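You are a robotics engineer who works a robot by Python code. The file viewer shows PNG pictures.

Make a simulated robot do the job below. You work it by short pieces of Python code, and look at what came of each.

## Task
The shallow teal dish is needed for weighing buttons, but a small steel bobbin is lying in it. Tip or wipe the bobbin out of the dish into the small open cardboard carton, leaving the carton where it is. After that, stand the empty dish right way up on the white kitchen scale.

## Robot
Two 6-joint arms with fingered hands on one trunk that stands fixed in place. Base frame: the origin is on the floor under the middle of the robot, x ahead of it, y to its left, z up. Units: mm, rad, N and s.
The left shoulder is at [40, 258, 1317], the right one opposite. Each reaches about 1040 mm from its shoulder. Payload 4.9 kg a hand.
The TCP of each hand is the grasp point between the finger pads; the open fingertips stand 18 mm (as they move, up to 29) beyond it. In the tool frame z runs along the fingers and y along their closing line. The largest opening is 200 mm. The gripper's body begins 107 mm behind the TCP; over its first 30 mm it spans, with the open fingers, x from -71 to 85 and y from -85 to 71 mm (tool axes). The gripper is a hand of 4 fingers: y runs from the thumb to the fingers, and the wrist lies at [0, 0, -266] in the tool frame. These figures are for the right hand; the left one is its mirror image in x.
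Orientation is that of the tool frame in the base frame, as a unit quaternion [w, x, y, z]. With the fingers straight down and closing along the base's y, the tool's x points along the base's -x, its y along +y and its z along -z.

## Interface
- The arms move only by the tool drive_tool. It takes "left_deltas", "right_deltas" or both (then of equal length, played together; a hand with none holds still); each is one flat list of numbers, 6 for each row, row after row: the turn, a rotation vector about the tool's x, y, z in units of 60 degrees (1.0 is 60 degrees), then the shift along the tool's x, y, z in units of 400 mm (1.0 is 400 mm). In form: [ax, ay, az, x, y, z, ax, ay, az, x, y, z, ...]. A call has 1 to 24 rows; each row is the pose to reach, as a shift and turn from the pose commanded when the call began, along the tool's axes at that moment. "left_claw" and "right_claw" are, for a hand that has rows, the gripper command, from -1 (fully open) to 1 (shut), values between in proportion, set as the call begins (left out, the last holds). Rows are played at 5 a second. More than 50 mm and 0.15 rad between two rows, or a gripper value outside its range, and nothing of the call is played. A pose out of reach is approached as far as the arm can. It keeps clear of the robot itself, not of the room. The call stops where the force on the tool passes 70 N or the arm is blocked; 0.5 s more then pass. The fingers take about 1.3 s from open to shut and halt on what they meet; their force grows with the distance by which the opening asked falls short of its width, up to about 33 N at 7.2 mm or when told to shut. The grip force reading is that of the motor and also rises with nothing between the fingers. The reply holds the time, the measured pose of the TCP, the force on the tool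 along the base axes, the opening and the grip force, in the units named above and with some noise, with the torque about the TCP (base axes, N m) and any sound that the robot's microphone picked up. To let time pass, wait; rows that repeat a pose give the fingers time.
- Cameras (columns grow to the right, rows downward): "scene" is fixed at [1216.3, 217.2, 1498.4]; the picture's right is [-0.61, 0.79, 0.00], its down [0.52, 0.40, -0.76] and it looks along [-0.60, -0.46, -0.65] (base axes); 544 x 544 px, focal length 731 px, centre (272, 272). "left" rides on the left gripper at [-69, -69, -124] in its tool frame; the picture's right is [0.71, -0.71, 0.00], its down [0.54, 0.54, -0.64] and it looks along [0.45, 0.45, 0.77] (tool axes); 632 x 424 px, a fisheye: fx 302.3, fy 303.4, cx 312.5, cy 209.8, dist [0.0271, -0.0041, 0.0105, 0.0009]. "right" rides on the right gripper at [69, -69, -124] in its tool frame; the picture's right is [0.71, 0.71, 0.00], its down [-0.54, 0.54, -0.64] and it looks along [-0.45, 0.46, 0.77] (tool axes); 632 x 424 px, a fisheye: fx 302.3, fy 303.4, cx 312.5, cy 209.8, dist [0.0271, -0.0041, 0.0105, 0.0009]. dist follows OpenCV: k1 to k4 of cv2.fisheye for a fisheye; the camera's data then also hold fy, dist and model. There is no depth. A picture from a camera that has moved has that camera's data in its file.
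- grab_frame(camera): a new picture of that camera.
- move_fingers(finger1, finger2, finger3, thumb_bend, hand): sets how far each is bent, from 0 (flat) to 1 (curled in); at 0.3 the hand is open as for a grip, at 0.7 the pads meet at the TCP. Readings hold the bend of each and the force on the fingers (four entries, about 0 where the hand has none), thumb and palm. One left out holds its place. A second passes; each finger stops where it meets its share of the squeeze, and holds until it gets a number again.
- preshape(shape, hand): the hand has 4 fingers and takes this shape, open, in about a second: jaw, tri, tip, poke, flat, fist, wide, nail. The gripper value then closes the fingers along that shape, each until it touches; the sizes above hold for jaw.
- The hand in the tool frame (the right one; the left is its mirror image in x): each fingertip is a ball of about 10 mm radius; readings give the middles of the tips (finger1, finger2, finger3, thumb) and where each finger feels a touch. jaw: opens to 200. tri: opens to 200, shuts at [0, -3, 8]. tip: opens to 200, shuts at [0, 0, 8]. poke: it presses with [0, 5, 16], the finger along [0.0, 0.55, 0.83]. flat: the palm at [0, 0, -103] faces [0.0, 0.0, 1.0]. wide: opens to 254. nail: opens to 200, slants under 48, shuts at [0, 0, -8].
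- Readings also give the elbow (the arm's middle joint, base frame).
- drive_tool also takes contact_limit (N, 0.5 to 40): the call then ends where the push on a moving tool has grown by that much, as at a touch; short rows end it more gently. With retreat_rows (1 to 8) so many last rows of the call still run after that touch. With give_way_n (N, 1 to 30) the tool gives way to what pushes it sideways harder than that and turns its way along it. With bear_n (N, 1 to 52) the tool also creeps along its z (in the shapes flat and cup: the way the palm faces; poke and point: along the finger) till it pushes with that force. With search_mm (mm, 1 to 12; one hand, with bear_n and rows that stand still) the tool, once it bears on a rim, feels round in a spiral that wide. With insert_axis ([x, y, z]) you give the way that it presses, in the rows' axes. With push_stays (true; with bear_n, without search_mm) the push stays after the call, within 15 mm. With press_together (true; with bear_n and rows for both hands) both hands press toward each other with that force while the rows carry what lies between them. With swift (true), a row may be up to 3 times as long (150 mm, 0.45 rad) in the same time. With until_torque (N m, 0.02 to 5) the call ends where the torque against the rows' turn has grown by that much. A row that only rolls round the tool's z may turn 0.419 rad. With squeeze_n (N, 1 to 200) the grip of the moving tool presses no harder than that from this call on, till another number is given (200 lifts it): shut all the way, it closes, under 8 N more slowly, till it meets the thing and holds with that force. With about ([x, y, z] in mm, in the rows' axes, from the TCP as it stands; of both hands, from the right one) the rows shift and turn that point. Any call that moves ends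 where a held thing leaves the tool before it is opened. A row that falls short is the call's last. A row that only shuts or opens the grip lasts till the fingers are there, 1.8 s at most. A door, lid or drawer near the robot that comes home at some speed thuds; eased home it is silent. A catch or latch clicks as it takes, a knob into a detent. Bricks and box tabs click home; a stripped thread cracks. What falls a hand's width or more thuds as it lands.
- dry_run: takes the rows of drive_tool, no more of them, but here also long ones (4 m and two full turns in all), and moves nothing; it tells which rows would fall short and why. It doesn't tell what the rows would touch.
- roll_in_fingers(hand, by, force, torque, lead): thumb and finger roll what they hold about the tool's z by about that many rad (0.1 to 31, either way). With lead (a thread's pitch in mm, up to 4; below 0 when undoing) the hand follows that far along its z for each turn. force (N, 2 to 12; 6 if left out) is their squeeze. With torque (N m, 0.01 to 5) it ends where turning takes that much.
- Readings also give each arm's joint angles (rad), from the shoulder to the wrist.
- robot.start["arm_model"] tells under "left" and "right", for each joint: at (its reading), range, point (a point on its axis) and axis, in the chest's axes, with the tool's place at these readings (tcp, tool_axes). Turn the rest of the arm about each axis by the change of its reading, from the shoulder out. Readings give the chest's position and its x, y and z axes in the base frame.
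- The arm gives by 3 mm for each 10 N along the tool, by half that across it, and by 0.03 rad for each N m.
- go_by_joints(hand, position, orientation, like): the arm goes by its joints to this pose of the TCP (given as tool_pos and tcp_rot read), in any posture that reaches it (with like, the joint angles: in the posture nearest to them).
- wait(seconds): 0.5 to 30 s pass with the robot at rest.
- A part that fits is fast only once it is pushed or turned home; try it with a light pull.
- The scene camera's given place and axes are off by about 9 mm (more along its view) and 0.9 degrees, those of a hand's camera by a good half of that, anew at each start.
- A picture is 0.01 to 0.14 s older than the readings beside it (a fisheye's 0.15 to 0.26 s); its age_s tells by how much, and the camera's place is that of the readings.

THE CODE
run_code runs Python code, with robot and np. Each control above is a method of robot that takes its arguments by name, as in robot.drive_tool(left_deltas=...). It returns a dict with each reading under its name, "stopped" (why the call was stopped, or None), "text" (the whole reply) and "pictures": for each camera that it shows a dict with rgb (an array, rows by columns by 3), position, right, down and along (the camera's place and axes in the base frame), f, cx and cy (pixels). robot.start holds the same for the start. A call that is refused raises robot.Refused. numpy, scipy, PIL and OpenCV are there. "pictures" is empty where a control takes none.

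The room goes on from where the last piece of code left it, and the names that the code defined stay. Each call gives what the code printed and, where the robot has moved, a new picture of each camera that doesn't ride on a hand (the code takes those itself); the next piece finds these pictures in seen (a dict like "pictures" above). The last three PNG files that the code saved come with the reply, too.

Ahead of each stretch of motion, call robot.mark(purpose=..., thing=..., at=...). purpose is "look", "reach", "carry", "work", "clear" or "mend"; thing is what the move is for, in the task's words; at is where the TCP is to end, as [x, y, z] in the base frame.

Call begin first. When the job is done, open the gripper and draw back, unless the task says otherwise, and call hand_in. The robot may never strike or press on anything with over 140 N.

Request:
begin()

```text
The code runs in /workdir/runs/start0.
time: 0.0
left_tool_pos: [736.6, 257.5, 893.9]
left_tcp_rot: [0.0, 0.0, 1.0, 0.0]
left_wrist_force: [0.0, 0.2, 0.6]
left_torque: [0.0, -0.01, -0.02]
left_opening: 199.9
left_finger_force: 0.1
left_shape: jaw
left_bend: [0.3, 0.3, 0.3, 0.3]
left_finger forces: [0.1, 0.1, 0.0, 0.0, 0.0, 0.0]
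left_fingertips: [[-109.8, -0.3, 8.1], [-0.3, 110.3, 8.1], [110.0, 0.2, 8.0], [0.6, -110.4, 8.2]]
left_joint angles: [0.852, 0.0, 0.0, 0.962, 0.829, -2.283, 2.4]
left_elbow: [345.4, 257.5, 1097.8]
right_tool_pos: [484.3, -551.3, 1017.5]
right_tcp_rot: [0.0, 0.201, 0.98, 0.0]
right_wrist_force: [-0.2, 0.1, -0.2]
right_torque: [-0.01, -0.01, -0.02]
right_opening: 199.7
right_finger_force: 0.1
right_shape: jaw
right_bend: [0.3, 0.3, 0.3, 0.3]
right_finger forces: [0.0, 0.0, 0.0, 0.1, 0.1, 0.0]
right_fingertips: [[109.1, -0.2, 7.9], [0.4, 109.4, 8.1], [-109.6, -0.8, 7.8], [-0.2, -110.0, 8.6]]
right_joint angles: [-0.36, 1.972, 0.0, 1.789, -1.632, 1.337, 1.82]
right_elbow: [122.3, -600.4, 1440.9]
chest position: [0.3, 0.3, 1317.3]
chest axes: [[1.0, 0.0, 0.0], [0.0, 1.0, 0.0], [0.0, 0.0, 1.0]]
at 0 s; pictures: scene
```

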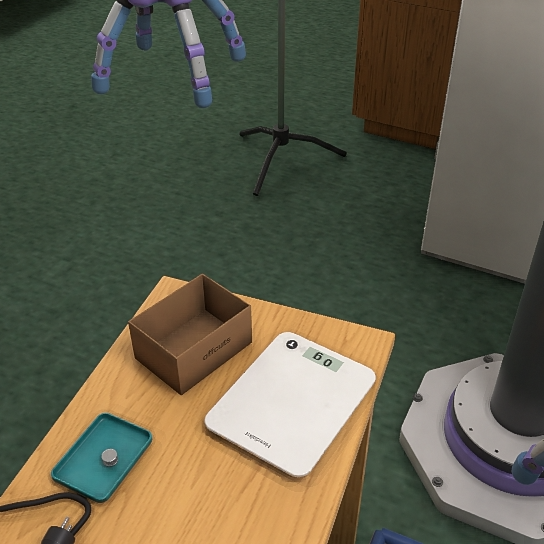

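```python
import numpy as np, cv2
from PIL import Image
print({k:v for k,v in robot.start.items() if k not in ('pictures','text')})
P={}
for c in ['scene','left','right']:
    r=robot.grab_frame(camera=c)
    p=r['pictures'][c]; P[c]=p
    print(c,{k:v for k,v in p.items() if k!='rgb'})
    Image.fromarray(p['rgb']).resize((p['rgb'].shape[1]*2,p['rgb'].shape[0]*2),Image.LANCZOS).save(c+'0.png')
```

```text
{'stopped': None, 'time': 0.0, 'left_tool_pos': [736.6, 257.5, 893.9], 'left_tcp_rot': [0.0, 0.0, 1.0, 0.0], 'left_wrist_force': [0.0, 0.2, 0.6], 'left_torque': [0.0, -0.01, -0.02], 'left_opening': 199.9, 'left_finger_force': 0.1, 'left_shape': 'jaw', 'left_bend': [0.3, 0.3, 0.3, 0.3], 'left_finger forces': [0.1, 0.1, 0.0, 0.0, 0.0, 0.0], 'left_fingertips': [[-109.8, -0.3, 8.1], [-0.3, 110.3, 8.1], [110.0, 0.2, 8.0], [0.6, -110.4, 8.2]], 'left_joint angles': [0.852, 0.0, 0.0, 0.962, 0.829, -2.283, 2.4], 'left_elbow': [345.4, 257.5, 1097.8], 'right_tool_pos': [484.3, -551.3, 1017.5], 'right_tcp_rot': [0.0, 0.201, 0.98, 0.0], 'right_wrist_force': [-0.2, 0.1, -0.2], 'right_torque': [-0.01, -0.01, -0.02], 'right_opening': 199.7, 'right_finger_force': 0.1, 'right_shape': 'jaw', 'right_bend': [0.3, 0.3, 0.3, 0.3], 'right_finger forces': [0.0, 0.0, 0.0, 0.1, 0.1, 0.0], 'right_fingertips': [[109.1, -0.2, 7.9], [0.4, 109.4, 8.1], [-109.6, -0.8, 7.8], [-0.2, -110.0, 8.6]], 'right_joint angles': [-0.36, 1.972, 0.0, 1.789, -1.632, 1.337, 1.82], 'right_elbow': [122.3, -600.4, 1440.9], 'chest position': [0.3, 0.3, 1317.3], 'chest axes': [[1.0, 0.0, 0.0], [0.0, 1.0, 0.0], [0.0, 0.0, 1.0]], 'arm_model': {'left': {'at': [0.8512, 0.0, 0.0, 0.96203, 0.82955, -2.28307, 2.40053], 'range': [[-1.15192, 2.96706], [-0.40143, 2.56563], [0.0, 0.0], [0.03491, 2.51327], [-2.86234, 2.86234], [-2.86234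, 2.86234], [-3.00197, 3.00197]], 'point': [[40.0, 181.6, 0.0], [40.0, 258.1, 0.0], [124.2, 258.1, -73.8], [342.2, 258.1, -221.3], [473.7, 258.1, -222.6], [736.3, 258.1, -157.7], [736.3, 258.1, -212.7]], 'axis': [[0.0, -1.0, 0.0], [0.6591, 0.0, 0.752], [0.0, 0.0, 0.0], [0.0, -1.0, 0.0], [-0.9708, 0.0, -0.2399], [-0.6388, -0.5847, 0.5001], [0.0, -0.0001, 1.0]], 'slides': [False, False, False, False, False, False, False], 'tcp': [736.3, 258.1, -423.4], 'tool_axes': [[-1.0, 0.0, 0.0], [0.0, 1.0, 0.0001], [0.0, 0.0001, -1.0]]}, 'right': {'at': [-0.36006, 1.97222, 0.0, 1.78984, -1.63258, 1.33779, 1.8209], 'range': [[-1.15192, 2.96706], [-0.40143, 2.56563], [0.0, 0.0], [0.03491, 2.51327], [-2.86234, 2.86234], [-2.86234, 2.86234], [-3.00197, 3.00197]], 'point': [[40.0, -181.7, 0.0], [40.0, -258.1, 0.0], [55.4, -361.2, 40.9], [122.0, -601.6, 124.9], [245.6, -605.6, 80.2], [484.6, -551.5, -34.3], [484.6, -551.5, -89.3]], 'axis': [[0.0, -1.0, 0.0], [-0.9359, 0.0, 0.3523], [0.0, 0.0, 0.0], [0.3243, 0.3907, 0.8615], [0.8836, 0.2, -0.4233], [0.1328, 0.8557, -0.5001], [0.0, 0.0, -1.0]], 'slides': [False, False, False, False, False, False, False], 'tcp': [484.6, -551.5, -300.1], 'tool_axes': [[-0.9195, 0.3932, 0.0], [0.3932, 0.9195, 0.0], [0.0, 0.0, -1.0]]}}}
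scene {'position': array([1216.3,  217.2, 1498.4]), 'right': array([-0.6134,  0.7897,  0.    ]), 'down': array([ 0.516 ,  0.4008, -0.757 ]), 'along': array([-0.5978, -0.4644, -0.6534]), 'f': 730.6, 'cx': 272.0, 'cy': 272.0, 'age_s': 0.097}
left {'position': array([ 805.7,  189.2, 1017.1]), 'right': array([-7.086e-01, -7.056e-01, -4.000e-04]), 'down': array([-0.5404,  0.5423,  0.6432]), 'along': array([-0.4537,  0.4561, -0.7656]), 'f': 302.3, 'cx': 312.5, 'cy': 209.8, 'fy': 303.4, 'dist': array([ 0.0271, -0.0041,  0.0105,  0.0009]), 'model': 'fisheye', 'age_s': 0.197}
right {'position': array([ 394. , -587.7, 1140.5]), 'right': array([-3.702e-01,  9.290e-01,  2.000e-04]), 'down': array([0.7111, 0.2832, 0.6436]), 'along': array([ 0.5978,  0.2384, -0.7654]), 'f': 302.3, 'cx': 312.5, 'cy': 209.8, 'fy': 303.4, 'dist': array([ 0.0271, -0.0041,  0.0105,  0.0009]), 'model': 'fisheye', 'age_s': 0.201}
at 0 s; pictures: scene0.png, left0.png, right0.png
```

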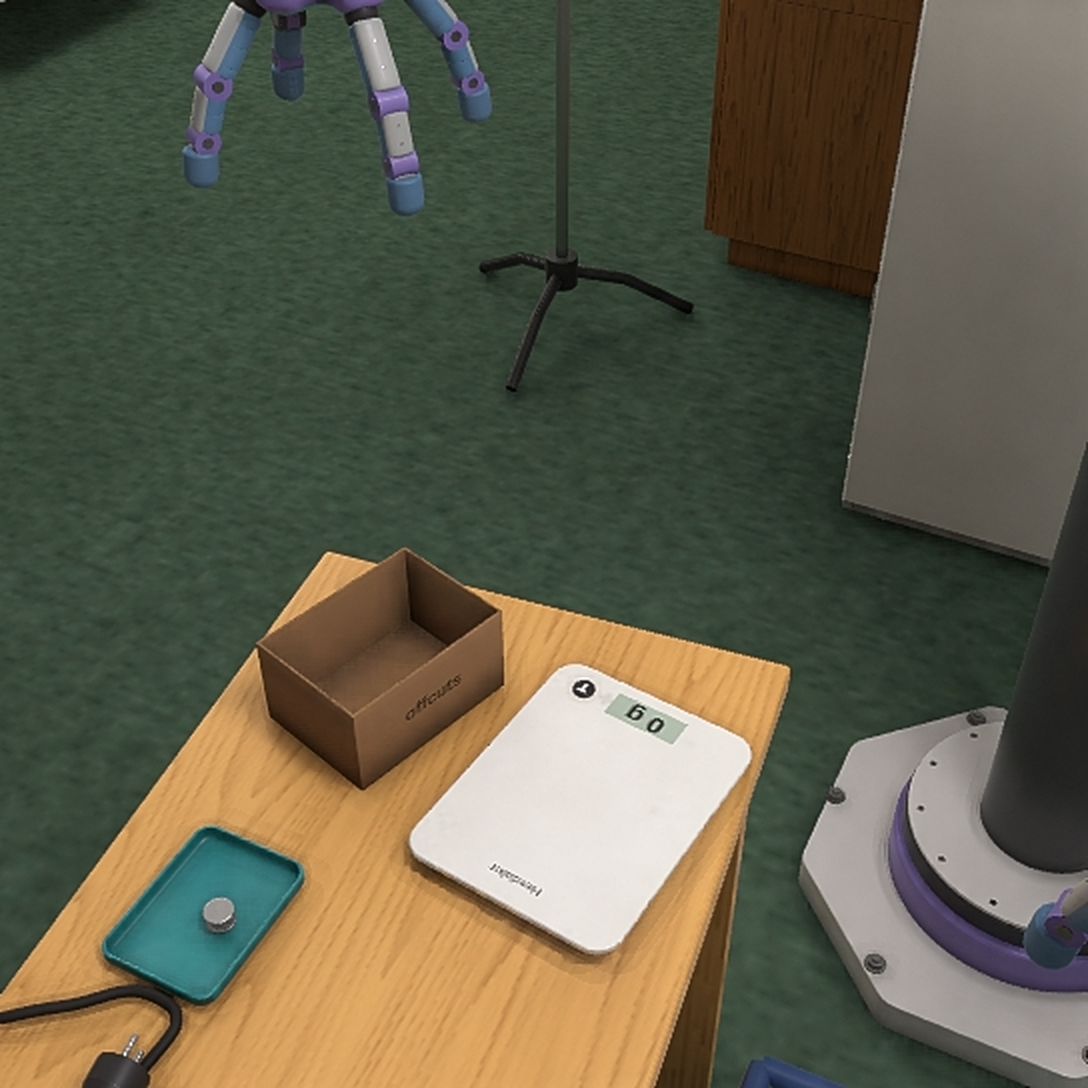

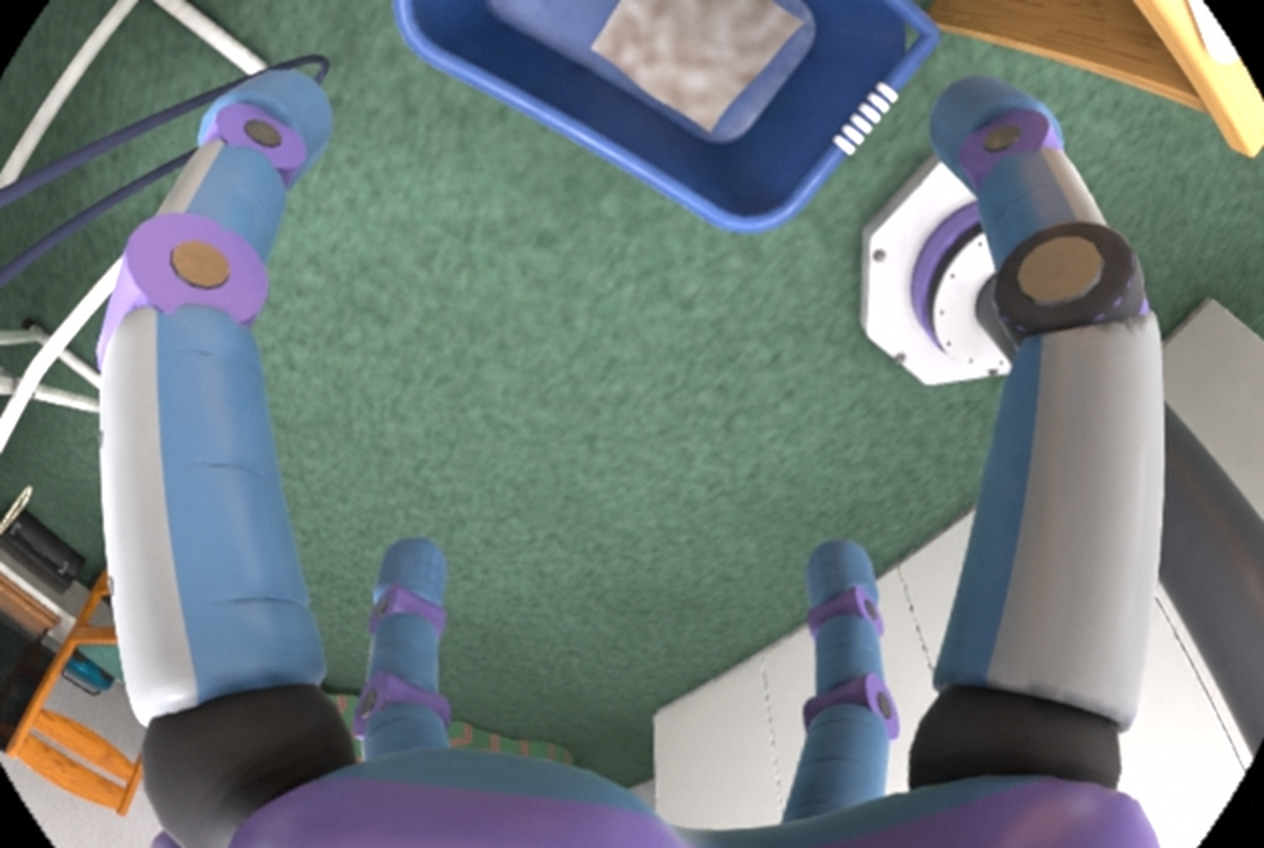

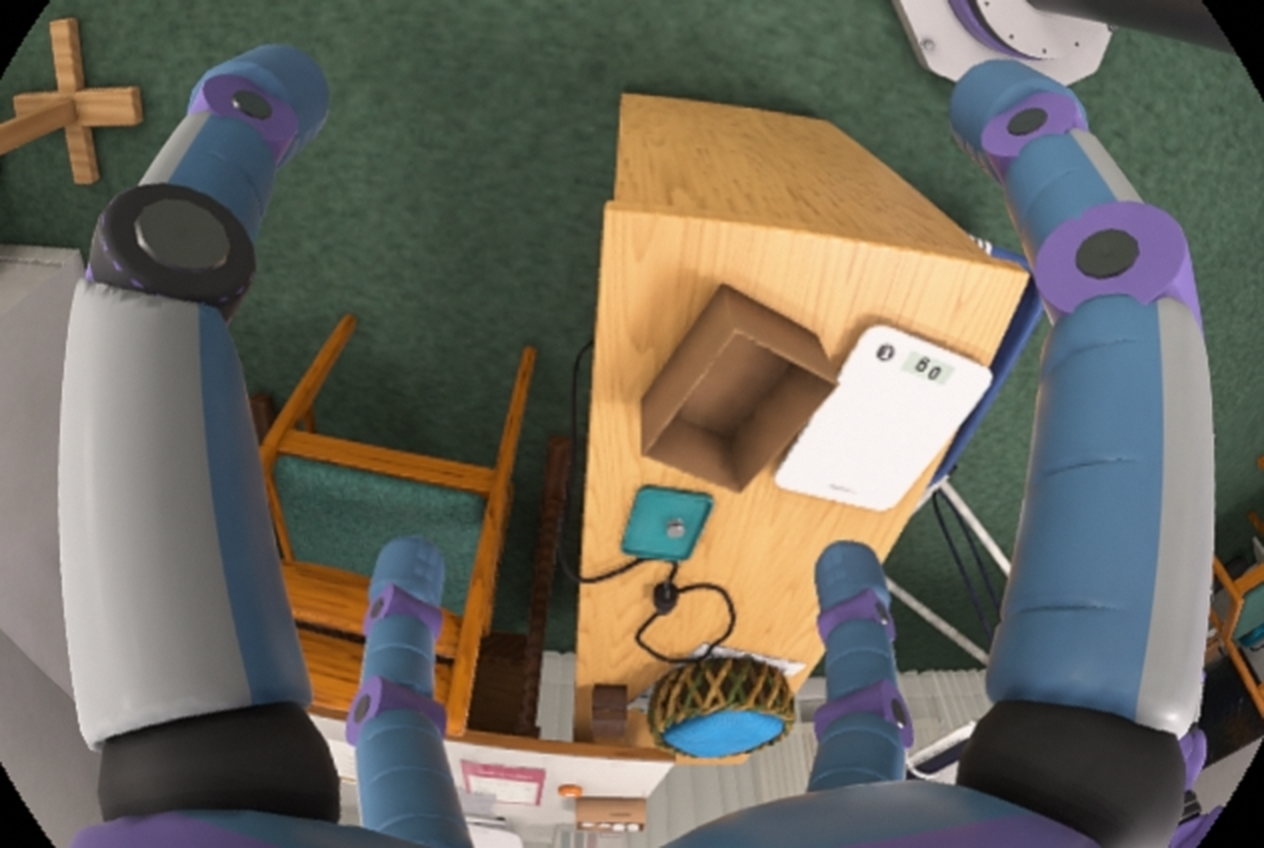

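```python
from scipy.spatial.transform import Rotation as Rot
from PIL import ImageDraw
def ray(p,u,v):
    if p.get('model')=='fisheye':
        K=np.array([[p['f'],0,p['cx']],[0,p['fy'],p['cy']],[0,0,1.]])
        x=(u-p['cx'])/p['f']; y=(v-p['cy'])/p['fy']; td=np.hypot(x,y); k=p['dist']
        t=td
        for _ in range(20):
            t=td/(1+k[0]*t**2+k[1]*t**4+k[2]*t**6+k[3]*t**8)
        d=np.array([x/td*np.sin(t),y/td*np.sin(t),np.cos(t)])
    else:
        d=np.array([(u-p['cx'])/p['f'],(v-p['cy'])/p['f'],1.])
    w=d[0]*np.array(p['right'])+d[1]*np.array(p['down'])+d[2]*np.array(p['along'])
    return np.array(p['position'],float),w/np.linalg.norm(w)
def proj(p,X):
    d=np.array(X,float)-p['position']; c=np.array([d@p['right'],d@p['down'],d@p['along']])
    if p.get('model')=='fisheye':
        r=np.hypot(c[0],c[1]); t=np.arctan2(r,c[2]); k=p['dist']
        td=t*(1+k[0]*t**2+k[1]*t**4+k[2]*t**6+k[3]*t**8)
        return np.array([p['cx']+p['f']*td*c[0]/r,p['cy']+p['fy']*td*c[1]/r])
    return np.array([p['cx']+p['f']*c[0]/c[2],p['cy']+p['f']*c[1]/c[2]])
def onz(p,u,v,z):
    o,d=ray(p,u,v); return o+d*(z-o[2])/d[2]
def tri(*obs):
    A=np.zeros((3,3));b=np.zeros(3);R=[]
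    for p,u,v in obs:
        o,d=ray(p,u,v); M=np.eye(3)-np.outer(d,d); A+=M;b+=M@o;R.append((o,M))
    X=np.linalg.solve(A,b)
    return X.round(1),[round(float(np.linalg.norm(M@(X-o))),1) for o,M in R]
def crop(p,x0,y0,x1,y1,s,name,pts=None,step=10):
    im=Image.fromarray(p['rgb']).crop((x0,y0,x1,y1)).resize(((x1-x0)*s,(y1-y0)*s),Image.BICUBIC)
    d=ImageDraw.Draw(im)
    for x in range((x0//step+1)*step,x1,step):
        X=(x-x0+.5)*s; d.line([X,0,X,8],fill='red'); d.text((X+2,8),str(x),fill='red')
    for y in range((y0//step+1)*step,y1,step):
        Y=(y-y0+.5)*s; d.line([0,Y,8,Y],fill='red'); d.text((10,Y-5),str(y),fill='red')
    if pts is not None:
        for q in pts:
            X=(q[0]-x0+.5)*s;Y=(q[1]-y0+.5)*s; d.ellipse([X-2,Y-2,X+2,Y+2],fill='magenta')
    im.save(name)
crop(P['scene'],30,390,190,544,7,'a.png')
crop(P['scene'],110,260,410,500,4,'b.png',step=20)
crop(P['right'],280,90,530,340,5,'c.png',step=20)
```

```text
at 0 s; pictures: a.png, b.png, c.png
```

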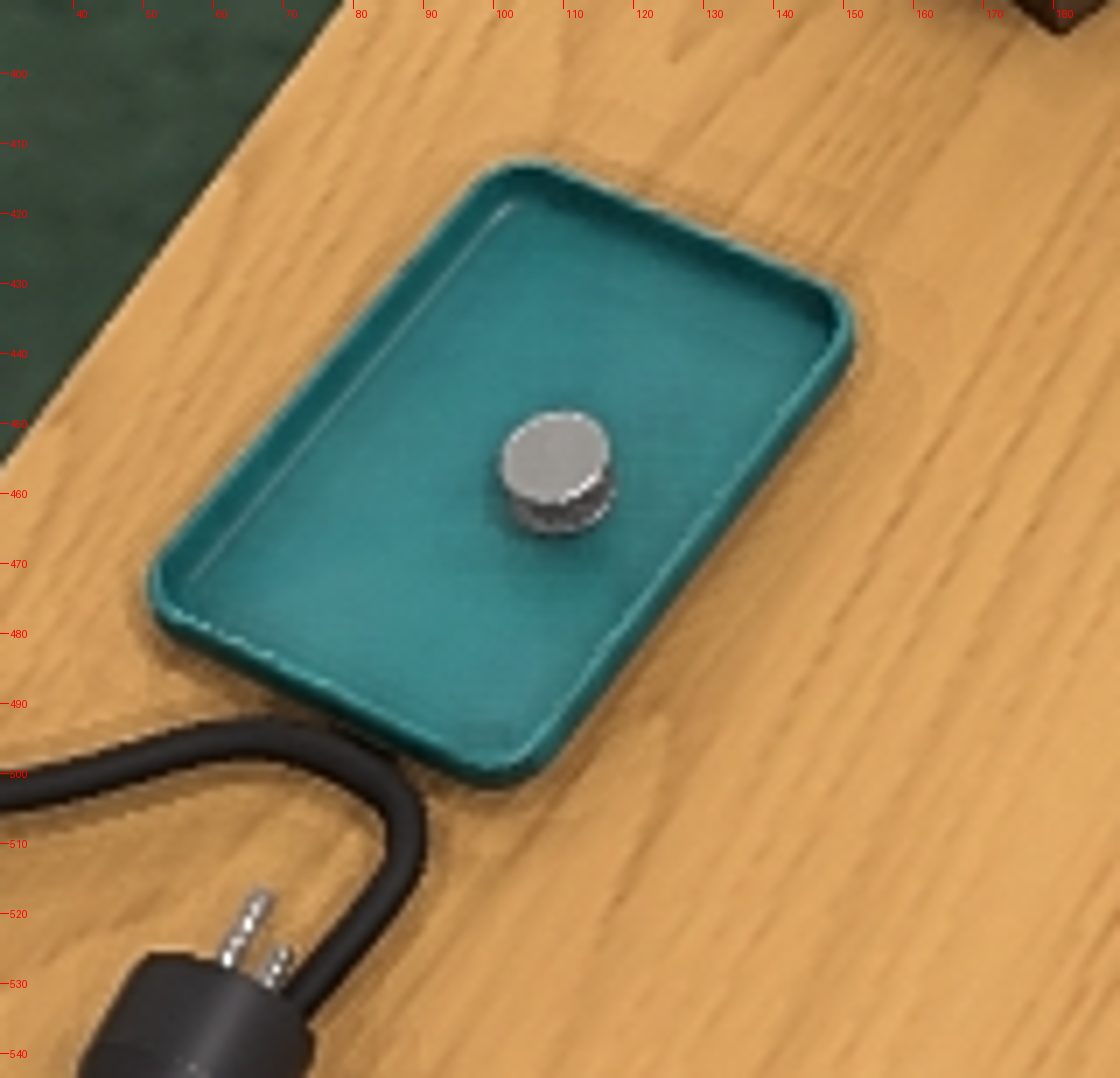

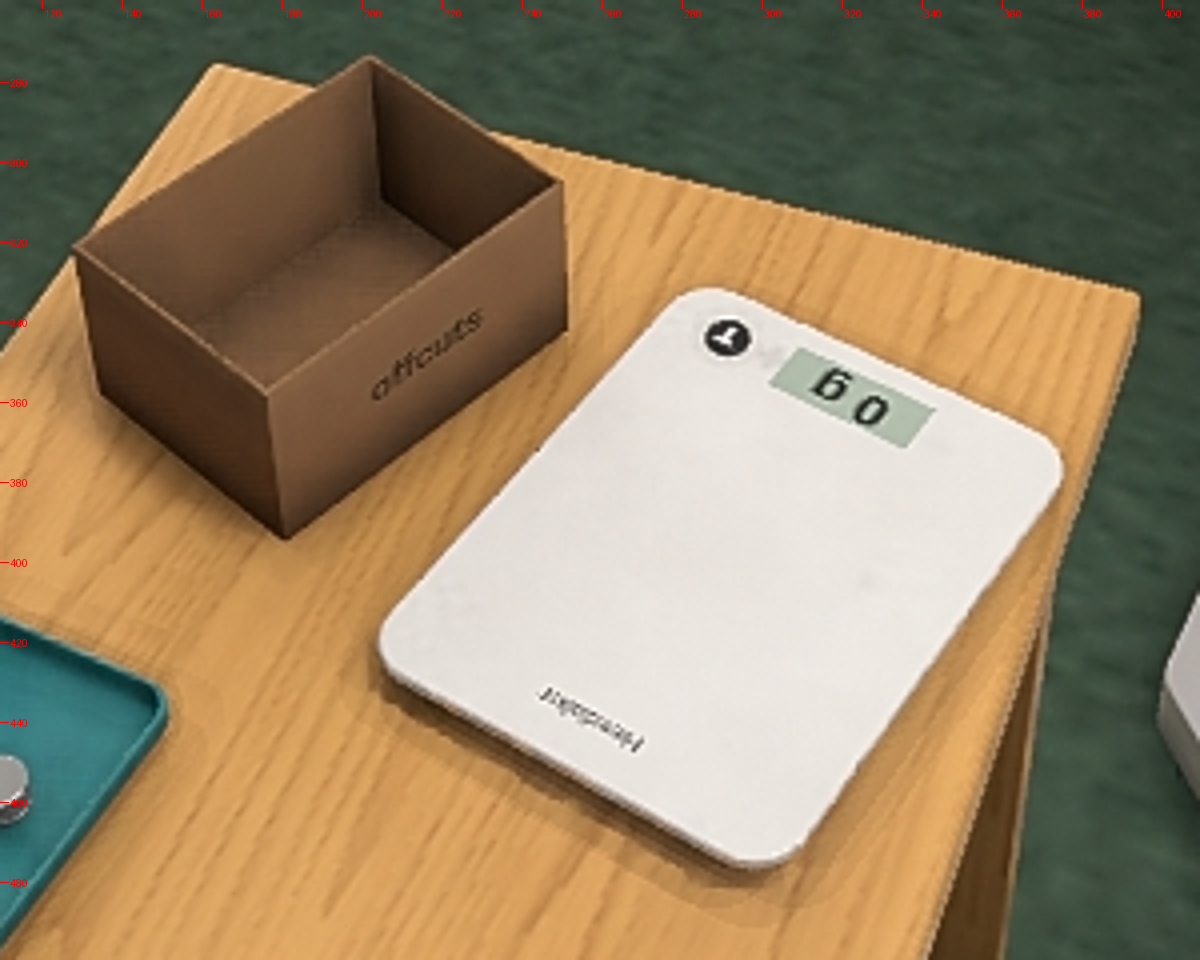

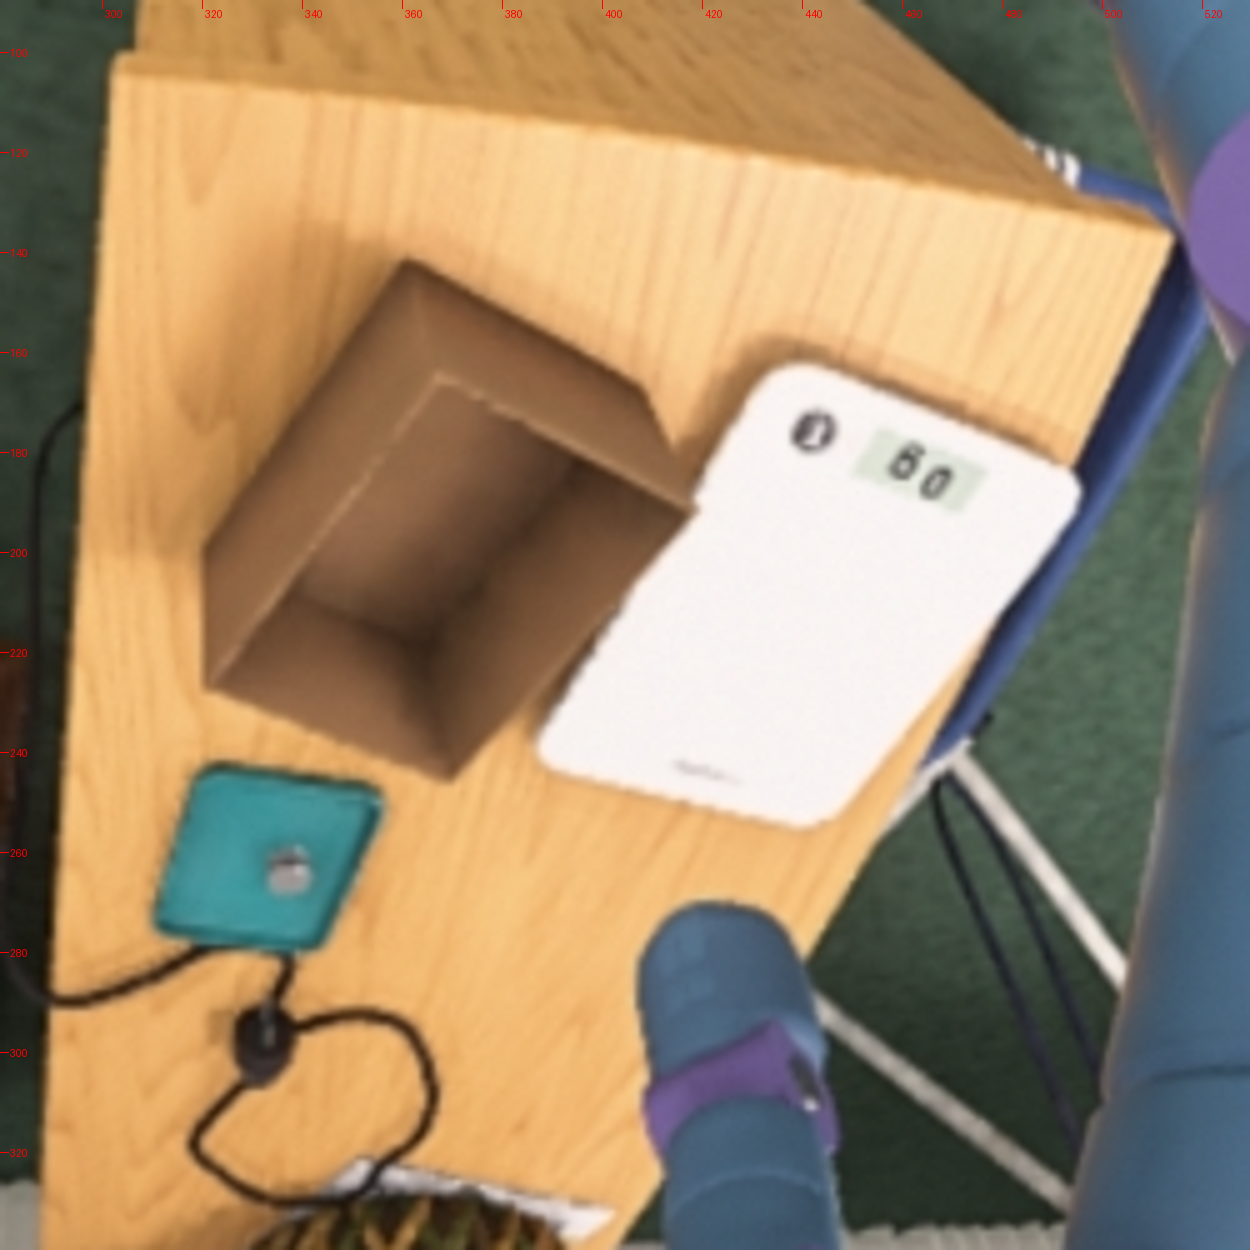

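```python
S=P['scene'];Rr=P['right']
def cv(x0,y0,s): return lambda X,Y:(x0+X/s-.5,y0+Y/s-.5)
A=cv(30,390,7);B=cv(110,260,4);C=cv(280,90,5)
pairs={'tab1':(B(215,64),C(113,70)),'tab2':(B(1140,294),C(1176,234)),
'c_far':(B(370,56),C(438,374)),'c_right':(B(562,181),C(697,511)),'c_near':(B(266,394),C(449,781)),'c_left':(B(74,247),C(205,686)),
'cb_right':(B(567,330),C(640,385)),'cb_left':(B(100,393),C(203,552)),
'button':(B(727,338),C(813,431)),'zero':(B(871,411),C(936,483)),'logo':(B(592,720),C(706,771)),
'bobbin':(A(555,456),C(289,876)),
'd1':(A(513,162),C(204,768)),'d2':(A(850,310),C(380,796)),'d3':(A(508,768),C(318,948)),'d4':(A(153,593),C(157,929))}
for k,(a,b) in pairs.items(): print(k,*tri((S,*a),(Rr,*b)))
# check of the scene camera against the fingertips
def pose(r,h='right'):
    q=r[h+'_tcp_rot']; return np.array(r[h+'_tool_pos'],float),Rot.from_quat([q[1],q[2],q[3],q[0]])
for h in ['right','left']:
    p,R=pose(robot.start,h)
    for t in robot.start[h+'_fingertips']: print(h,(p+R.apply(t)).round(),proj(S,p+R.apply(t)).round(1), proj(P[h],p+R.apply(t)).round(1))
```

```text
tab1 [ 565.5 -535.6  648.2] [2.6, 2.6]
tab2 [ 444.4 -133.   657.5] [0.3, 0.3]
c_far [ 590.4 -413.8  734.3] [2.5, 2.5]
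c_right [ 602.  -304.9  737.1] [2.2, 2.2]
c_near [ 750.5 -320.8  736.5] [4.2, 4.2]
c_left [ 739.2 -429.8  735. ] [4.5, 4.5]
cb_right [ 601.8 -304.7  655.8] [2.2, 2.2]
cb_left [ 739.4 -429.2  655.5] [4.1, 4.1]
button [ 582.2 -240.   676.5] [1.8, 1.8]
zero [ 580.  -173.9  677.7] [1.6, 1.6]
logo [ 755.2 -170.2  678. ] [3.4, 3.4]
bobbin [ 893.8 -318.2  671.8] [5.7, 5.7]
d1 [ 846.8 -382.9  664.1] [5.2, 5.2]
d2 [ 832.4 -300.3  666.6] [5.2, 5.2]
d3 [ 944.5 -277.1  668.5] [6.2, 6.2]
d4 [ 959.7 -359.7  667.3] [6.9, 6.9]
right [ 384. -509. 1010.] [232.4  50.2] [482.3  57.6]
right [ 527. -451. 1009.] [198.7  94.4] [417.8 276.1]
right [ 585. -595. 1010.] [99.1 80.5] [207.8 276.6]
right [ 441. -652. 1009.] [141.9  39.4] [142.5  57.2]
left [846. 257. 886.] [585.3 622.1] [143.8  56.3]
left [737. 368. 886.] [761.1 599.7] [208.7 276.7]
left [627. 258. 886.] [663.9 446.8] [418.2 276.7]
left [736. 147. 886.] [514.8 462.6] [485.6  56.9]
at 0 s; pictures: none, as the robot has not moved
```

```python
print('tab2 in left',proj(P['left'],[444.4,-133,657.5]))
for z in [0,50,100,150]: print('base',z,proj(S,[0,0,z]),proj(P['left'],[0,0,z]),proj(Rr,[0,0,z]))
def rows_from(p0,R0,poses):
    out=[]
    for p,R in poses:
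        out+=list((R0.inv()*R).as_rotvec()/(np.pi/3))+list(R0.inv().apply(np.array(p)-p0)/400)
    return [float(x) for x in out]
p0,R0=pose(robot.start)
Rd=Rot.from_quat([0,1,0,0])
for tgt in [(896,-330,690),(800,-330,690),(720,-330,690)]:
    r=robot.dry_run(right_deltas=rows_from(p0,R0,[(tgt,Rd)]))
    print(tgt,r['text'])
```

```text
tab2 in left [620.03200318  75.24797878]
base 0 [504.29893675 441.65854685] [488.22836934 129.37597425] [500.01292883 -20.88820134]
base 50 [508.57609682 429.19742826] [493.96932832 135.0567108 ] [507.19586004 -20.62961847]
base 100 [513.01371611 416.26882625] [500.01629331 141.15157993] [514.89472049 -20.2867131 ]
base 150 [517.62099677 402.84593124] [506.38477877 147.69769115] [523.16132672 -19.84369782]
(896, -330, 690) right hand would fall short: row 1 (row 1: joint 2 at its end (1 is at the shoulder); short by 426.0 mm and 0.297 rad; no clear posture reaches the last pose from here)
right fingertips at the last pose, as now bent (base frame): [[787.0, -330.0, 681.0], [896.0, -221.0, 681.0], [1005.0, -330.0, 681.0], [896.0, -440.0, 681.0]]
(800, -330, 690) right hand would fall short: row 1 (row 1: joint 2 at its end (1 is at the shoulder); short by 356.0 mm and 0.297 rad; no clear posture reaches the last pose from here)
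right fingertips at the last pose, as now bent (base frame): [[691.0, -330.0, 681.0], [800.0, -221.0, 681.0], [909.0, -330.0, 681.0], [800.0, -440.0, 681.0]]
(720, -330, 690) right hand would fall short: row 1 (row 1: joint 2 at its end (1 is at the shoulder); short by 303.0 mm and 0.262 rad; another posture of the arm reaches the last pose)
right fingertips at the last pose, as now bent (base frame): [[611.0, -330.0, 681.0], [720.0, -221.0, 681.0], [829.0, -330.0, 681.0], [720.0, -440.0, 681.0]]
at 0 s; pictures: scene
```

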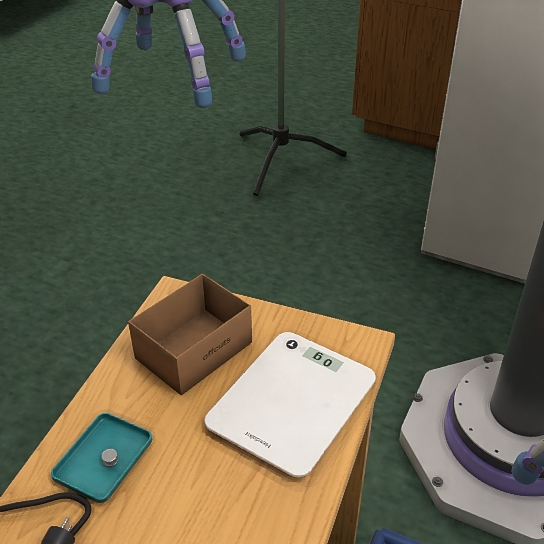

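```python
from scipy.optimize import least_squares
AM=robot.start['arm_model']['right']
q_at=np.array(AM['at']); AX=np.array(AM['axis'],float); PT=np.array(AM['point'],float)+[0,0,1317.4]
RNG=np.array(AM['range']); IDX=[0,1,3,4,5,6]
for i in IDX: AX[i]/=np.linalg.norm(AX[i])
T0=np.array(AM['tcp'])+[0,0,1317.4]; RT0=Rot.from_matrix(np.array(AM['tool_axes']).T).as_matrix()
def rodr(a,t):
    K=np.array([[0,-a[2],a[1]],[a[2],0,-a[0]],[-a[1],a[0],0]]); return np.eye(3)+np.sin(t)*K+(1-np.cos(t))*K@K
def fk(q,full=False):
    R=np.eye(3);t=np.zeros(3);J={}
    for i in IDX:
        J[i]=R@PT[i]+t
        Ri=rodr(AX[i],q[i]-q_at[i]); t=t+R@(PT[i]-Ri@PT[i]); R=R@Ri
    out=(R@T0+t,Rot.from_matrix(R@RT0))
    return out+(J,) if full else out
def ik(p,R,q0):
    q=np.array(q0,float)
    def f(x):
        q[IDX]=x; pp,RR=fk(q); return np.r_[pp-p,300*(RR*R.inv()).as_rotvec()]
    lo=RNG[IDX,0].copy(); lo[2]=0.17
    s=least_squares(f,np.clip(q[IDX],lo+1e-4,RNG[IDX,1]-1e-4),bounds=(lo,RNG[IDX,1]))
    q[IDX]=s.x; return q.copy(),float(np.linalg.norm(s.fun))
def handR(el,yaw,roll=0):
    e=np.radians(el); M=np.array([[np.sin(e),0,np.cos(e)],[0,-1,0],[np.cos(e),0,-np.sin(e)]]).T
    M=np.column_stack([[np.sin(e),0,np.cos(e)],[0,-1,0],[np.cos(e),0,-np.sin(e)]])
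    return Rot.from_euler('z',yaw,degrees=True)*Rot.from_matrix(M)*Rot.from_euler('z',roll,degrees=True)
ZT=656
print('scale corners',[onz(S,*B(*c),677).round() for c in [(700,275),(1080,450),(775,885),(362,655)]])
print('scale far edge',[onz(S,*B(*c),677).round() for c in [(410,680),(720,855)]])
print('dish rim',[onz(S,*A(*c),667).round() for c in [(480,178),(160,552),(175,618),(470,762),(540,755),(845,350),(830,285),(560,165)]])
print('cord',[onz(S,*A(*c),660).round() for c in [(0,790),(130,765),(260,738),(360,770),(408,830),(380,915),(310,1000)]])
print('plug',tri((S,*A(200,1020)),(Rr,*C(265,1040))))
print('chair feet',onz(Rr,175,160,0).round(),onz(Rr,265,176,0).round(),'seat',onz(Rr,140,228,450).round(),onz(Rr,243,243,450).round(),'back',onz(Rr,228,365,800).round())
print('cross stand',onz(Rr,38,52,0).round(),'tripod',onz(S,281,140,80).round())
print('basket',onz(Rr,360,330,ZT+30).round(),onz(Rr,395,350,ZT+30).round())
rng=np.random.default_rng(0)
def sols(p,R,n=25):
    out=[]
    for k in range(n):
        q0=np.array([1,0.1,0,0.7,*rng.uniform(-2.8,2.8,3)])
        q,e=ik(p,R,q0)
        if e<0.5 and not any(np.abs(q-o).max()<0.05 for o in out): out.append(q)
    return out
for name,tip,loc,el,yaw in [('drag0',(858,-318,669),(-110,0,8),30,-12),('drag1',(815,-225,669),(-110,0,8),36,-12),('pinch',(840,-230,667),(0,0,19),52,-5)]:
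    R=handR(el,yaw); p=np.array(tip)-R.apply(loc)
    print(name,p.round(),np.linalg.norm(p+R.apply([0,0,-265.7])-PT[1]).round(1),[s.round(2) for s in sols(p,R,12)])
```

```text
scale corners [array([ 560., -268.,  677.]), array([ 546., -101.,  677.]), array([766., -81., 677.]), array([ 780., -248.,  677.])]
scale far edge [array([ 778., -228.,  677.]), array([ 768., -102.,  677.])]
dish rim [array([ 852., -378.,  667.]), array([ 950., -359.,  667.]), array([ 957., -346.,  667.]), array([ 944., -279.,  667.]), array([ 935., -270.,  667.]), array([ 837., -290.,  667.]), array([ 828., -303.,  667.]), array([ 840., -368.,  667.])]
cord [array([ 999., -347.,  660.]), array([ 981., -332.,  660.]), array([ 962., -318.,  660.]), array([ 955., -298.,  660.]), array([ 958., -281.,  660.]), array([ 973., -272.,  660.]), array([ 992., -269.,  660.])]
plug (array([1014.7, -275.4,  681. ]), [6.6, 6.6])
chair feet [1242. -934.    0.] [1179. -508.    0.] seat [1236. -906.  450.] [1155. -536.  450.] back [1354. -493.  800.]
cross stand [  883. -1724.     0.] tripod [ -702. -1230.    80.]
basket [1160. -118.  686.] [1272.   97.  686.]
drag0 [ 905. -328.  768.] 763.7 [array([ 0.74,  0.03,  0.  ,  0.49, -0.59, -0.29,  2.41]), array([ 0.74,  0.03,  0.  ,  0.49,  2.4 ,  0.29, -0.88])]
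drag1 [ 872. -237.  763.] 741.3 [array([ 0.61, -0.1 ,  0.  ,  0.75,  2.42,  0.57, -1.11]), array([ 0.61, -0.1 ,  0.  ,  0.75, -0.43, -0.57,  2.33])]
pinch [ 828. -229.  682.] 758.0 [array([ 0.68, -0.06,  0.  ,  0.58,  2.76,  0.7 , -1.51]), array([ 0.68, -0.06,  0.  ,  0.58, -0.02, -0.7 ,  1.99])]
at 0 s; pictures: none, as the robot has not moved
```

```python
q_start=np.array(robot.start['right_joint angles'])
Rpre=handR(36,-14); tip_pre=np.array([815,-318,775.]); p_pre=tip_pre-Rpre.apply([-110,0,8])
print(p_pre.round(1),np.linalg.norm(p_pre+Rpre.apply([0,0,-265.7])-PT[1]))
TIPS=np.array([[110,0,8],[0,110,8],[-110,0,8],[0,-110,8.]])
for qs in sols(p_pre,Rpre,16):
    print('sol',qs.round(2))
    for a in np.linspace(0,1,11):
        q=q_start+(qs-q_start)*a; p,R,J=fk(q,True); t=p+R.apply(TIPS)
        v=p_pre-p0; s=np.clip((p-p0)@v/(v@v),0,1)
        print('  ',round(a,1),p.round(),'low tip',t[t[:,2].argmin()].round(),'dev',np.linalg.norm(p-p0-s*v).round(),'elbow',J[3].round())
for yaw in [-180,-160,-140,140,160]:
    R=handR(50+125,yaw); lip=np.array([675,-367,765.]); Rdish=Rot.from_euler('z',yaw,degrees=True)*Rot.from_euler('y',125,degrees=True)
    pin=lip-Rdish.apply([62,0,0]); p=pin-R.apply([0,0,19])
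    print(yaw,p.round(),(p+R.apply([0,0,-265.7])).round(),[s.round(2) for s in sols(p,R,12)])
# finger link geometry from the scene picture
crop(S,80,0,260,120,6,'a.png')
```

```text
[ 871.5 -332.1  868.7] 688.5080891645439
sol [ 0.55  0.04  0.    1.12 -0.   -0.89  2.14]
   0.0 [ 485. -552. 1017.] low tip [ 384. -509. 1009.] dev 1.0 elbow [ 122. -602. 1442.]
   0.1 [ 552. -532. 1026.] low tip [ 504. -620.  979.] dev 34.0 elbow [  92. -623. 1383.]
   0.2 [ 618. -529. 1053.] low tip [ 575. -593.  975.] dev 88.0 elbow [  73. -631. 1317.]
   0.3 [ 675. -545. 1088.] low tip [ 644. -579.  988.] dev 150.0 elbow [  67. -625. 1248.]
   0.4 [ 719. -578. 1114.] low tip [ 705. -579. 1004.] dev 206.0 elbow [  73. -606. 1182.]
   0.5 [ 750. -615. 1116.] low tip [ 755. -585. 1010.] dev 244.0 elbow [  92. -573. 1121.]
   0.6 [ 775. -640. 1088.] low tip [ 796. -583.  996.] dev 257.0 elbow [ 120. -529. 1071.]
   0.7 [ 800. -633. 1034.] low tip [ 784. -704.  951.] dev 244.0 elbow [ 155. -474. 1034.]
   0.8 [ 827. -581.  967.] low tip [ 799. -622.  868.] dev 199.0 elbow [ 194. -412. 1012.]
   0.9 [ 854. -479.  905.] low tip [ 813. -489.  804.] dev 120.0 elbow [ 231. -344. 1007.]
   1.0 [ 871. -332.  869.] low tip [ 815. -318.  775.] dev 0.0 elbow [ 264. -272. 1017.]
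sol [ 0.55  0.04  0.    1.12  2.67  0.89 -1.47]
   0.0 [ 485. -552. 1017.] low tip [ 384. -509. 1009.] dev 1.0 elbow [ 122. -602. 1442.]
   0.1 [ 512. -462. 1045.] low tip [ 480. -546.  981.] dev 80.0 elbow [  92. -623. 1383.]
   0.2 [ 559. -411. 1129.] low tip [ 554. -453. 1028.] dev 172.0 elbow [  73. -631. 1317.]
   0.3 [ 601. -425. 1236.] low tip [ 634. -423. 1131.] dev 265.0 elbow [  67. -625. 1248.]
   0.4 [ 625. -504. 1318.] low tip [ 693. -475. 1236.] dev 333.0 elbow [  73. -606. 1182.]
   0.5 [ 636. -617. 1335.] low tip [ 726. -585. 1279.] dev 358.0 elbow [  92. -573. 1121.]
   0.6 [ 650. -714. 1271.] low tip [ 656. -813. 1223.] dev 344.0 elbow [ 120. -529. 1071.]
   0.7 [ 683. -750. 1147.] low tip [ 666. -819. 1063.] dev 308.0 elbow [ 155. -474. 1034.]
   0.8 [ 740. -694. 1007.] low tip [ 706. -724.  906.] dev 253.0 elbow [ 194. -412. 1012.]
   0.9 [ 810. -546.  901.] low tip [ 763. -547.  802.] dev 157.0 elbow [ 231. -344. 1007.]
   1.0 [ 871. -332.  869.] low tip [ 815. -318.  775.] dev 0.0 elbow [ 264. -272. 1017.]
-180 [ 621. -367.  817.] [ 356. -367.  841.] [array([-0.27,  0.28,  0.  ,  1.61, -2.75, -0.17,  1.54]), array([-0.27,  0.28,  0.  ,  1.61,  0.31,  0.17, -1.69])]
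-160 [ 624. -386.  817.] [ 375. -476.  841.] [array([-0.2 ,  0.5 ,  0.  ,  1.44,  2.68, -0.53,  2.74]), array([-0.2 ,  0.5 ,  0.  ,  1.44, -0.73,  0.53, -0.68])]
-140 [ 633. -402.  817.] [ 430. -572.  841.] [array([ 0.04,  0.57,  0.  ,  1.1 , -1.13,  1.14, -0.68])]
140 [ 633. -332.  817.] [ 430. -162.  841.] [array([-0.07, -0.21,  0.  ,  1.44, -1.66, -0.85,  0.43])]
160 [ 624. -348.  817.] [ 375. -258.  841.] [array([-0.22, -0.  ,  0.  ,  1.61,  1.22,  0.42, -2.95]), array([-0.22, -0.  ,  0.  ,  1.61, -1.72, -0.42,  0.4 ])]
at 0 s; pictures: a.png
```

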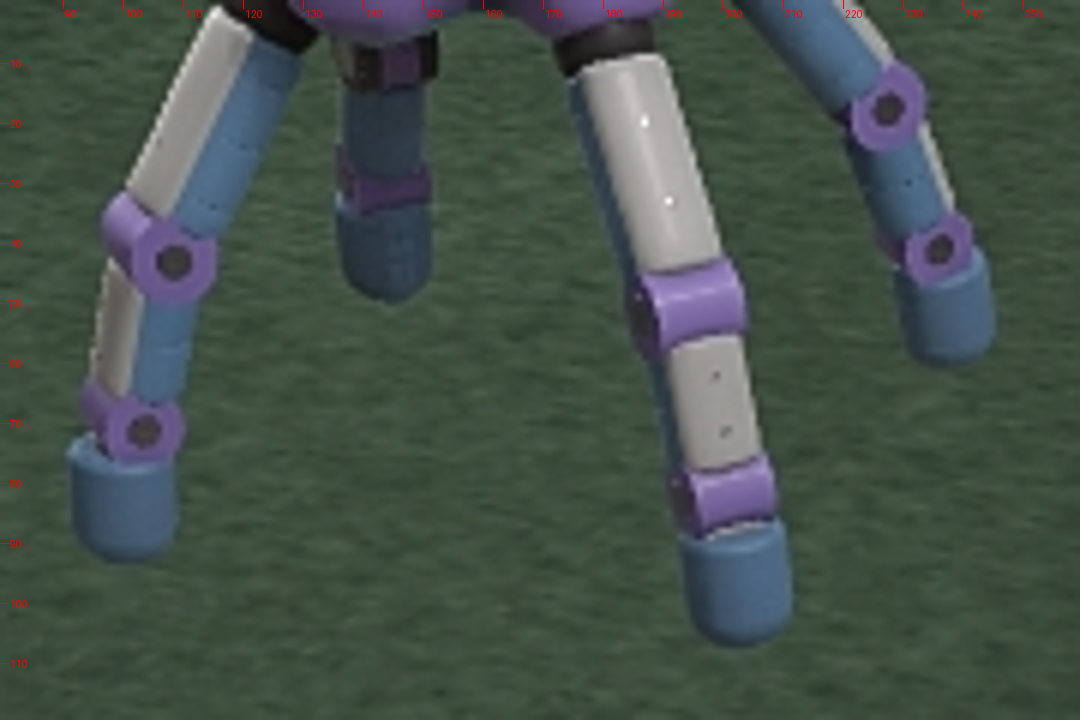

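```python
Rpre=handR(36,-14); tip_pre=np.array([795,-318,830.]); p_pre=tip_pre-Rpre.apply([-110,0,8])
q_pre,e=ik(p_pre,Rpre,[0.55,0.04,0,1.12,0,-0.89,2.14]); print(p_pre.round(),q_pre.round(2),e)
def wxyz(R):
    q=R.as_quat(); return [float(q[3]),float(q[0]),float(q[1]),float(q[2])]
robot.mark(purpose='reach',thing='teal dish',at=[float(x) for x in p_pre])
try:
    r=robot.go_by_joints(hand='right',position=[float(x) for x in p_pre],orientation=wxyz(Rpre),like=[float(x) for x in q_pre])
    print(r['text'])
    last=r
    V=[]
    def snap(tag):
        global last
        robot_r=robot.grab_frame(camera='right'); s=robot.grab_frame(camera='scene')
        d={'tag':tag,'right':robot_r['pictures']['right'],'scene':s['pictures']['scene'],'r':last}
        V.append(d)
        for c in ['right','scene']:
            im=d[c]['rgb']; Image.fromarray(im).resize((im.shape[1]*2,im.shape[0]*2),Image.LANCZOS).save(c+'.png')
        return d
    snap('pre')
except robot.Refused as ex: print('refused',ex)
```

```text
[ 851. -332.  924.] [ 0.51  0.04  0.    1.33  0.09 -1.08  2.15] 6.504642438150425e-13
time: 6.7
left_tool_pos: [736.6, 257.4, 894.0]
left_tcp_rot: [0.0, 0.0, 1.0, 0.0]
left_wrist_force: [0.2, 1.1, 0.3]
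left_torque: [-0.02, 0.01, 0.02]
left_opening: 199.9
left_finger_force: 0.1
left_shape: jaw
left_bend: [0.3, 0.3, 0.3, 0.3]
left_finger forces: [0.1, 0.0, 0.1, 0.0, 0.0, 0.0]
left_fingertips: [[-109.8, -0.3, 8.1], [-0.3, 110.3, 8.1], [110.0, 0.2, 8.0], [0.6, -110.4, 8.2]]
left_joint angles: [0.852, 0.0, 0.0, 0.962, 0.829, -2.283, 2.4]
left_elbow: [344.3, 259.9, 1094.8]
right_tool_pos: [850.6, -331.8, 922.9]
right_tcp_rot: [0.057, 0.885, -0.11, 0.45]
right_wrist_force: [-0.5, 0.3, -0.1]
right_torque: [-0.02, 0.02, 0.02]
right_opening: 199.7
right_finger_force: 0.2
right_shape: jaw
right_bend: [0.3, 0.3, 0.3, 0.3]
right_finger forces: [0.1, 0.0, 0.1, 0.0, 0.0, 0.0]
right_fingertips: [[109.1, -0.2, 7.9], [0.4, 109.4, 8.1], [-109.6, -0.8, 7.8], [-0.2, -110.0, 8.6]]
right_joint angles: [0.511, 0.04, 0.0, 1.325, 0.086, -1.079, 2.152]
right_elbow: [250.3, -273.2, 1007.1]
chest position: [0.2, 0.3, 1317.3]
chest axes: [[1.0, 0.0, 0.0001], [0.0, 1.0, 0.0], [-0.0001, 0.0, 1.0]]
at 7 s; pictures: scene, right.png, scene.png
```

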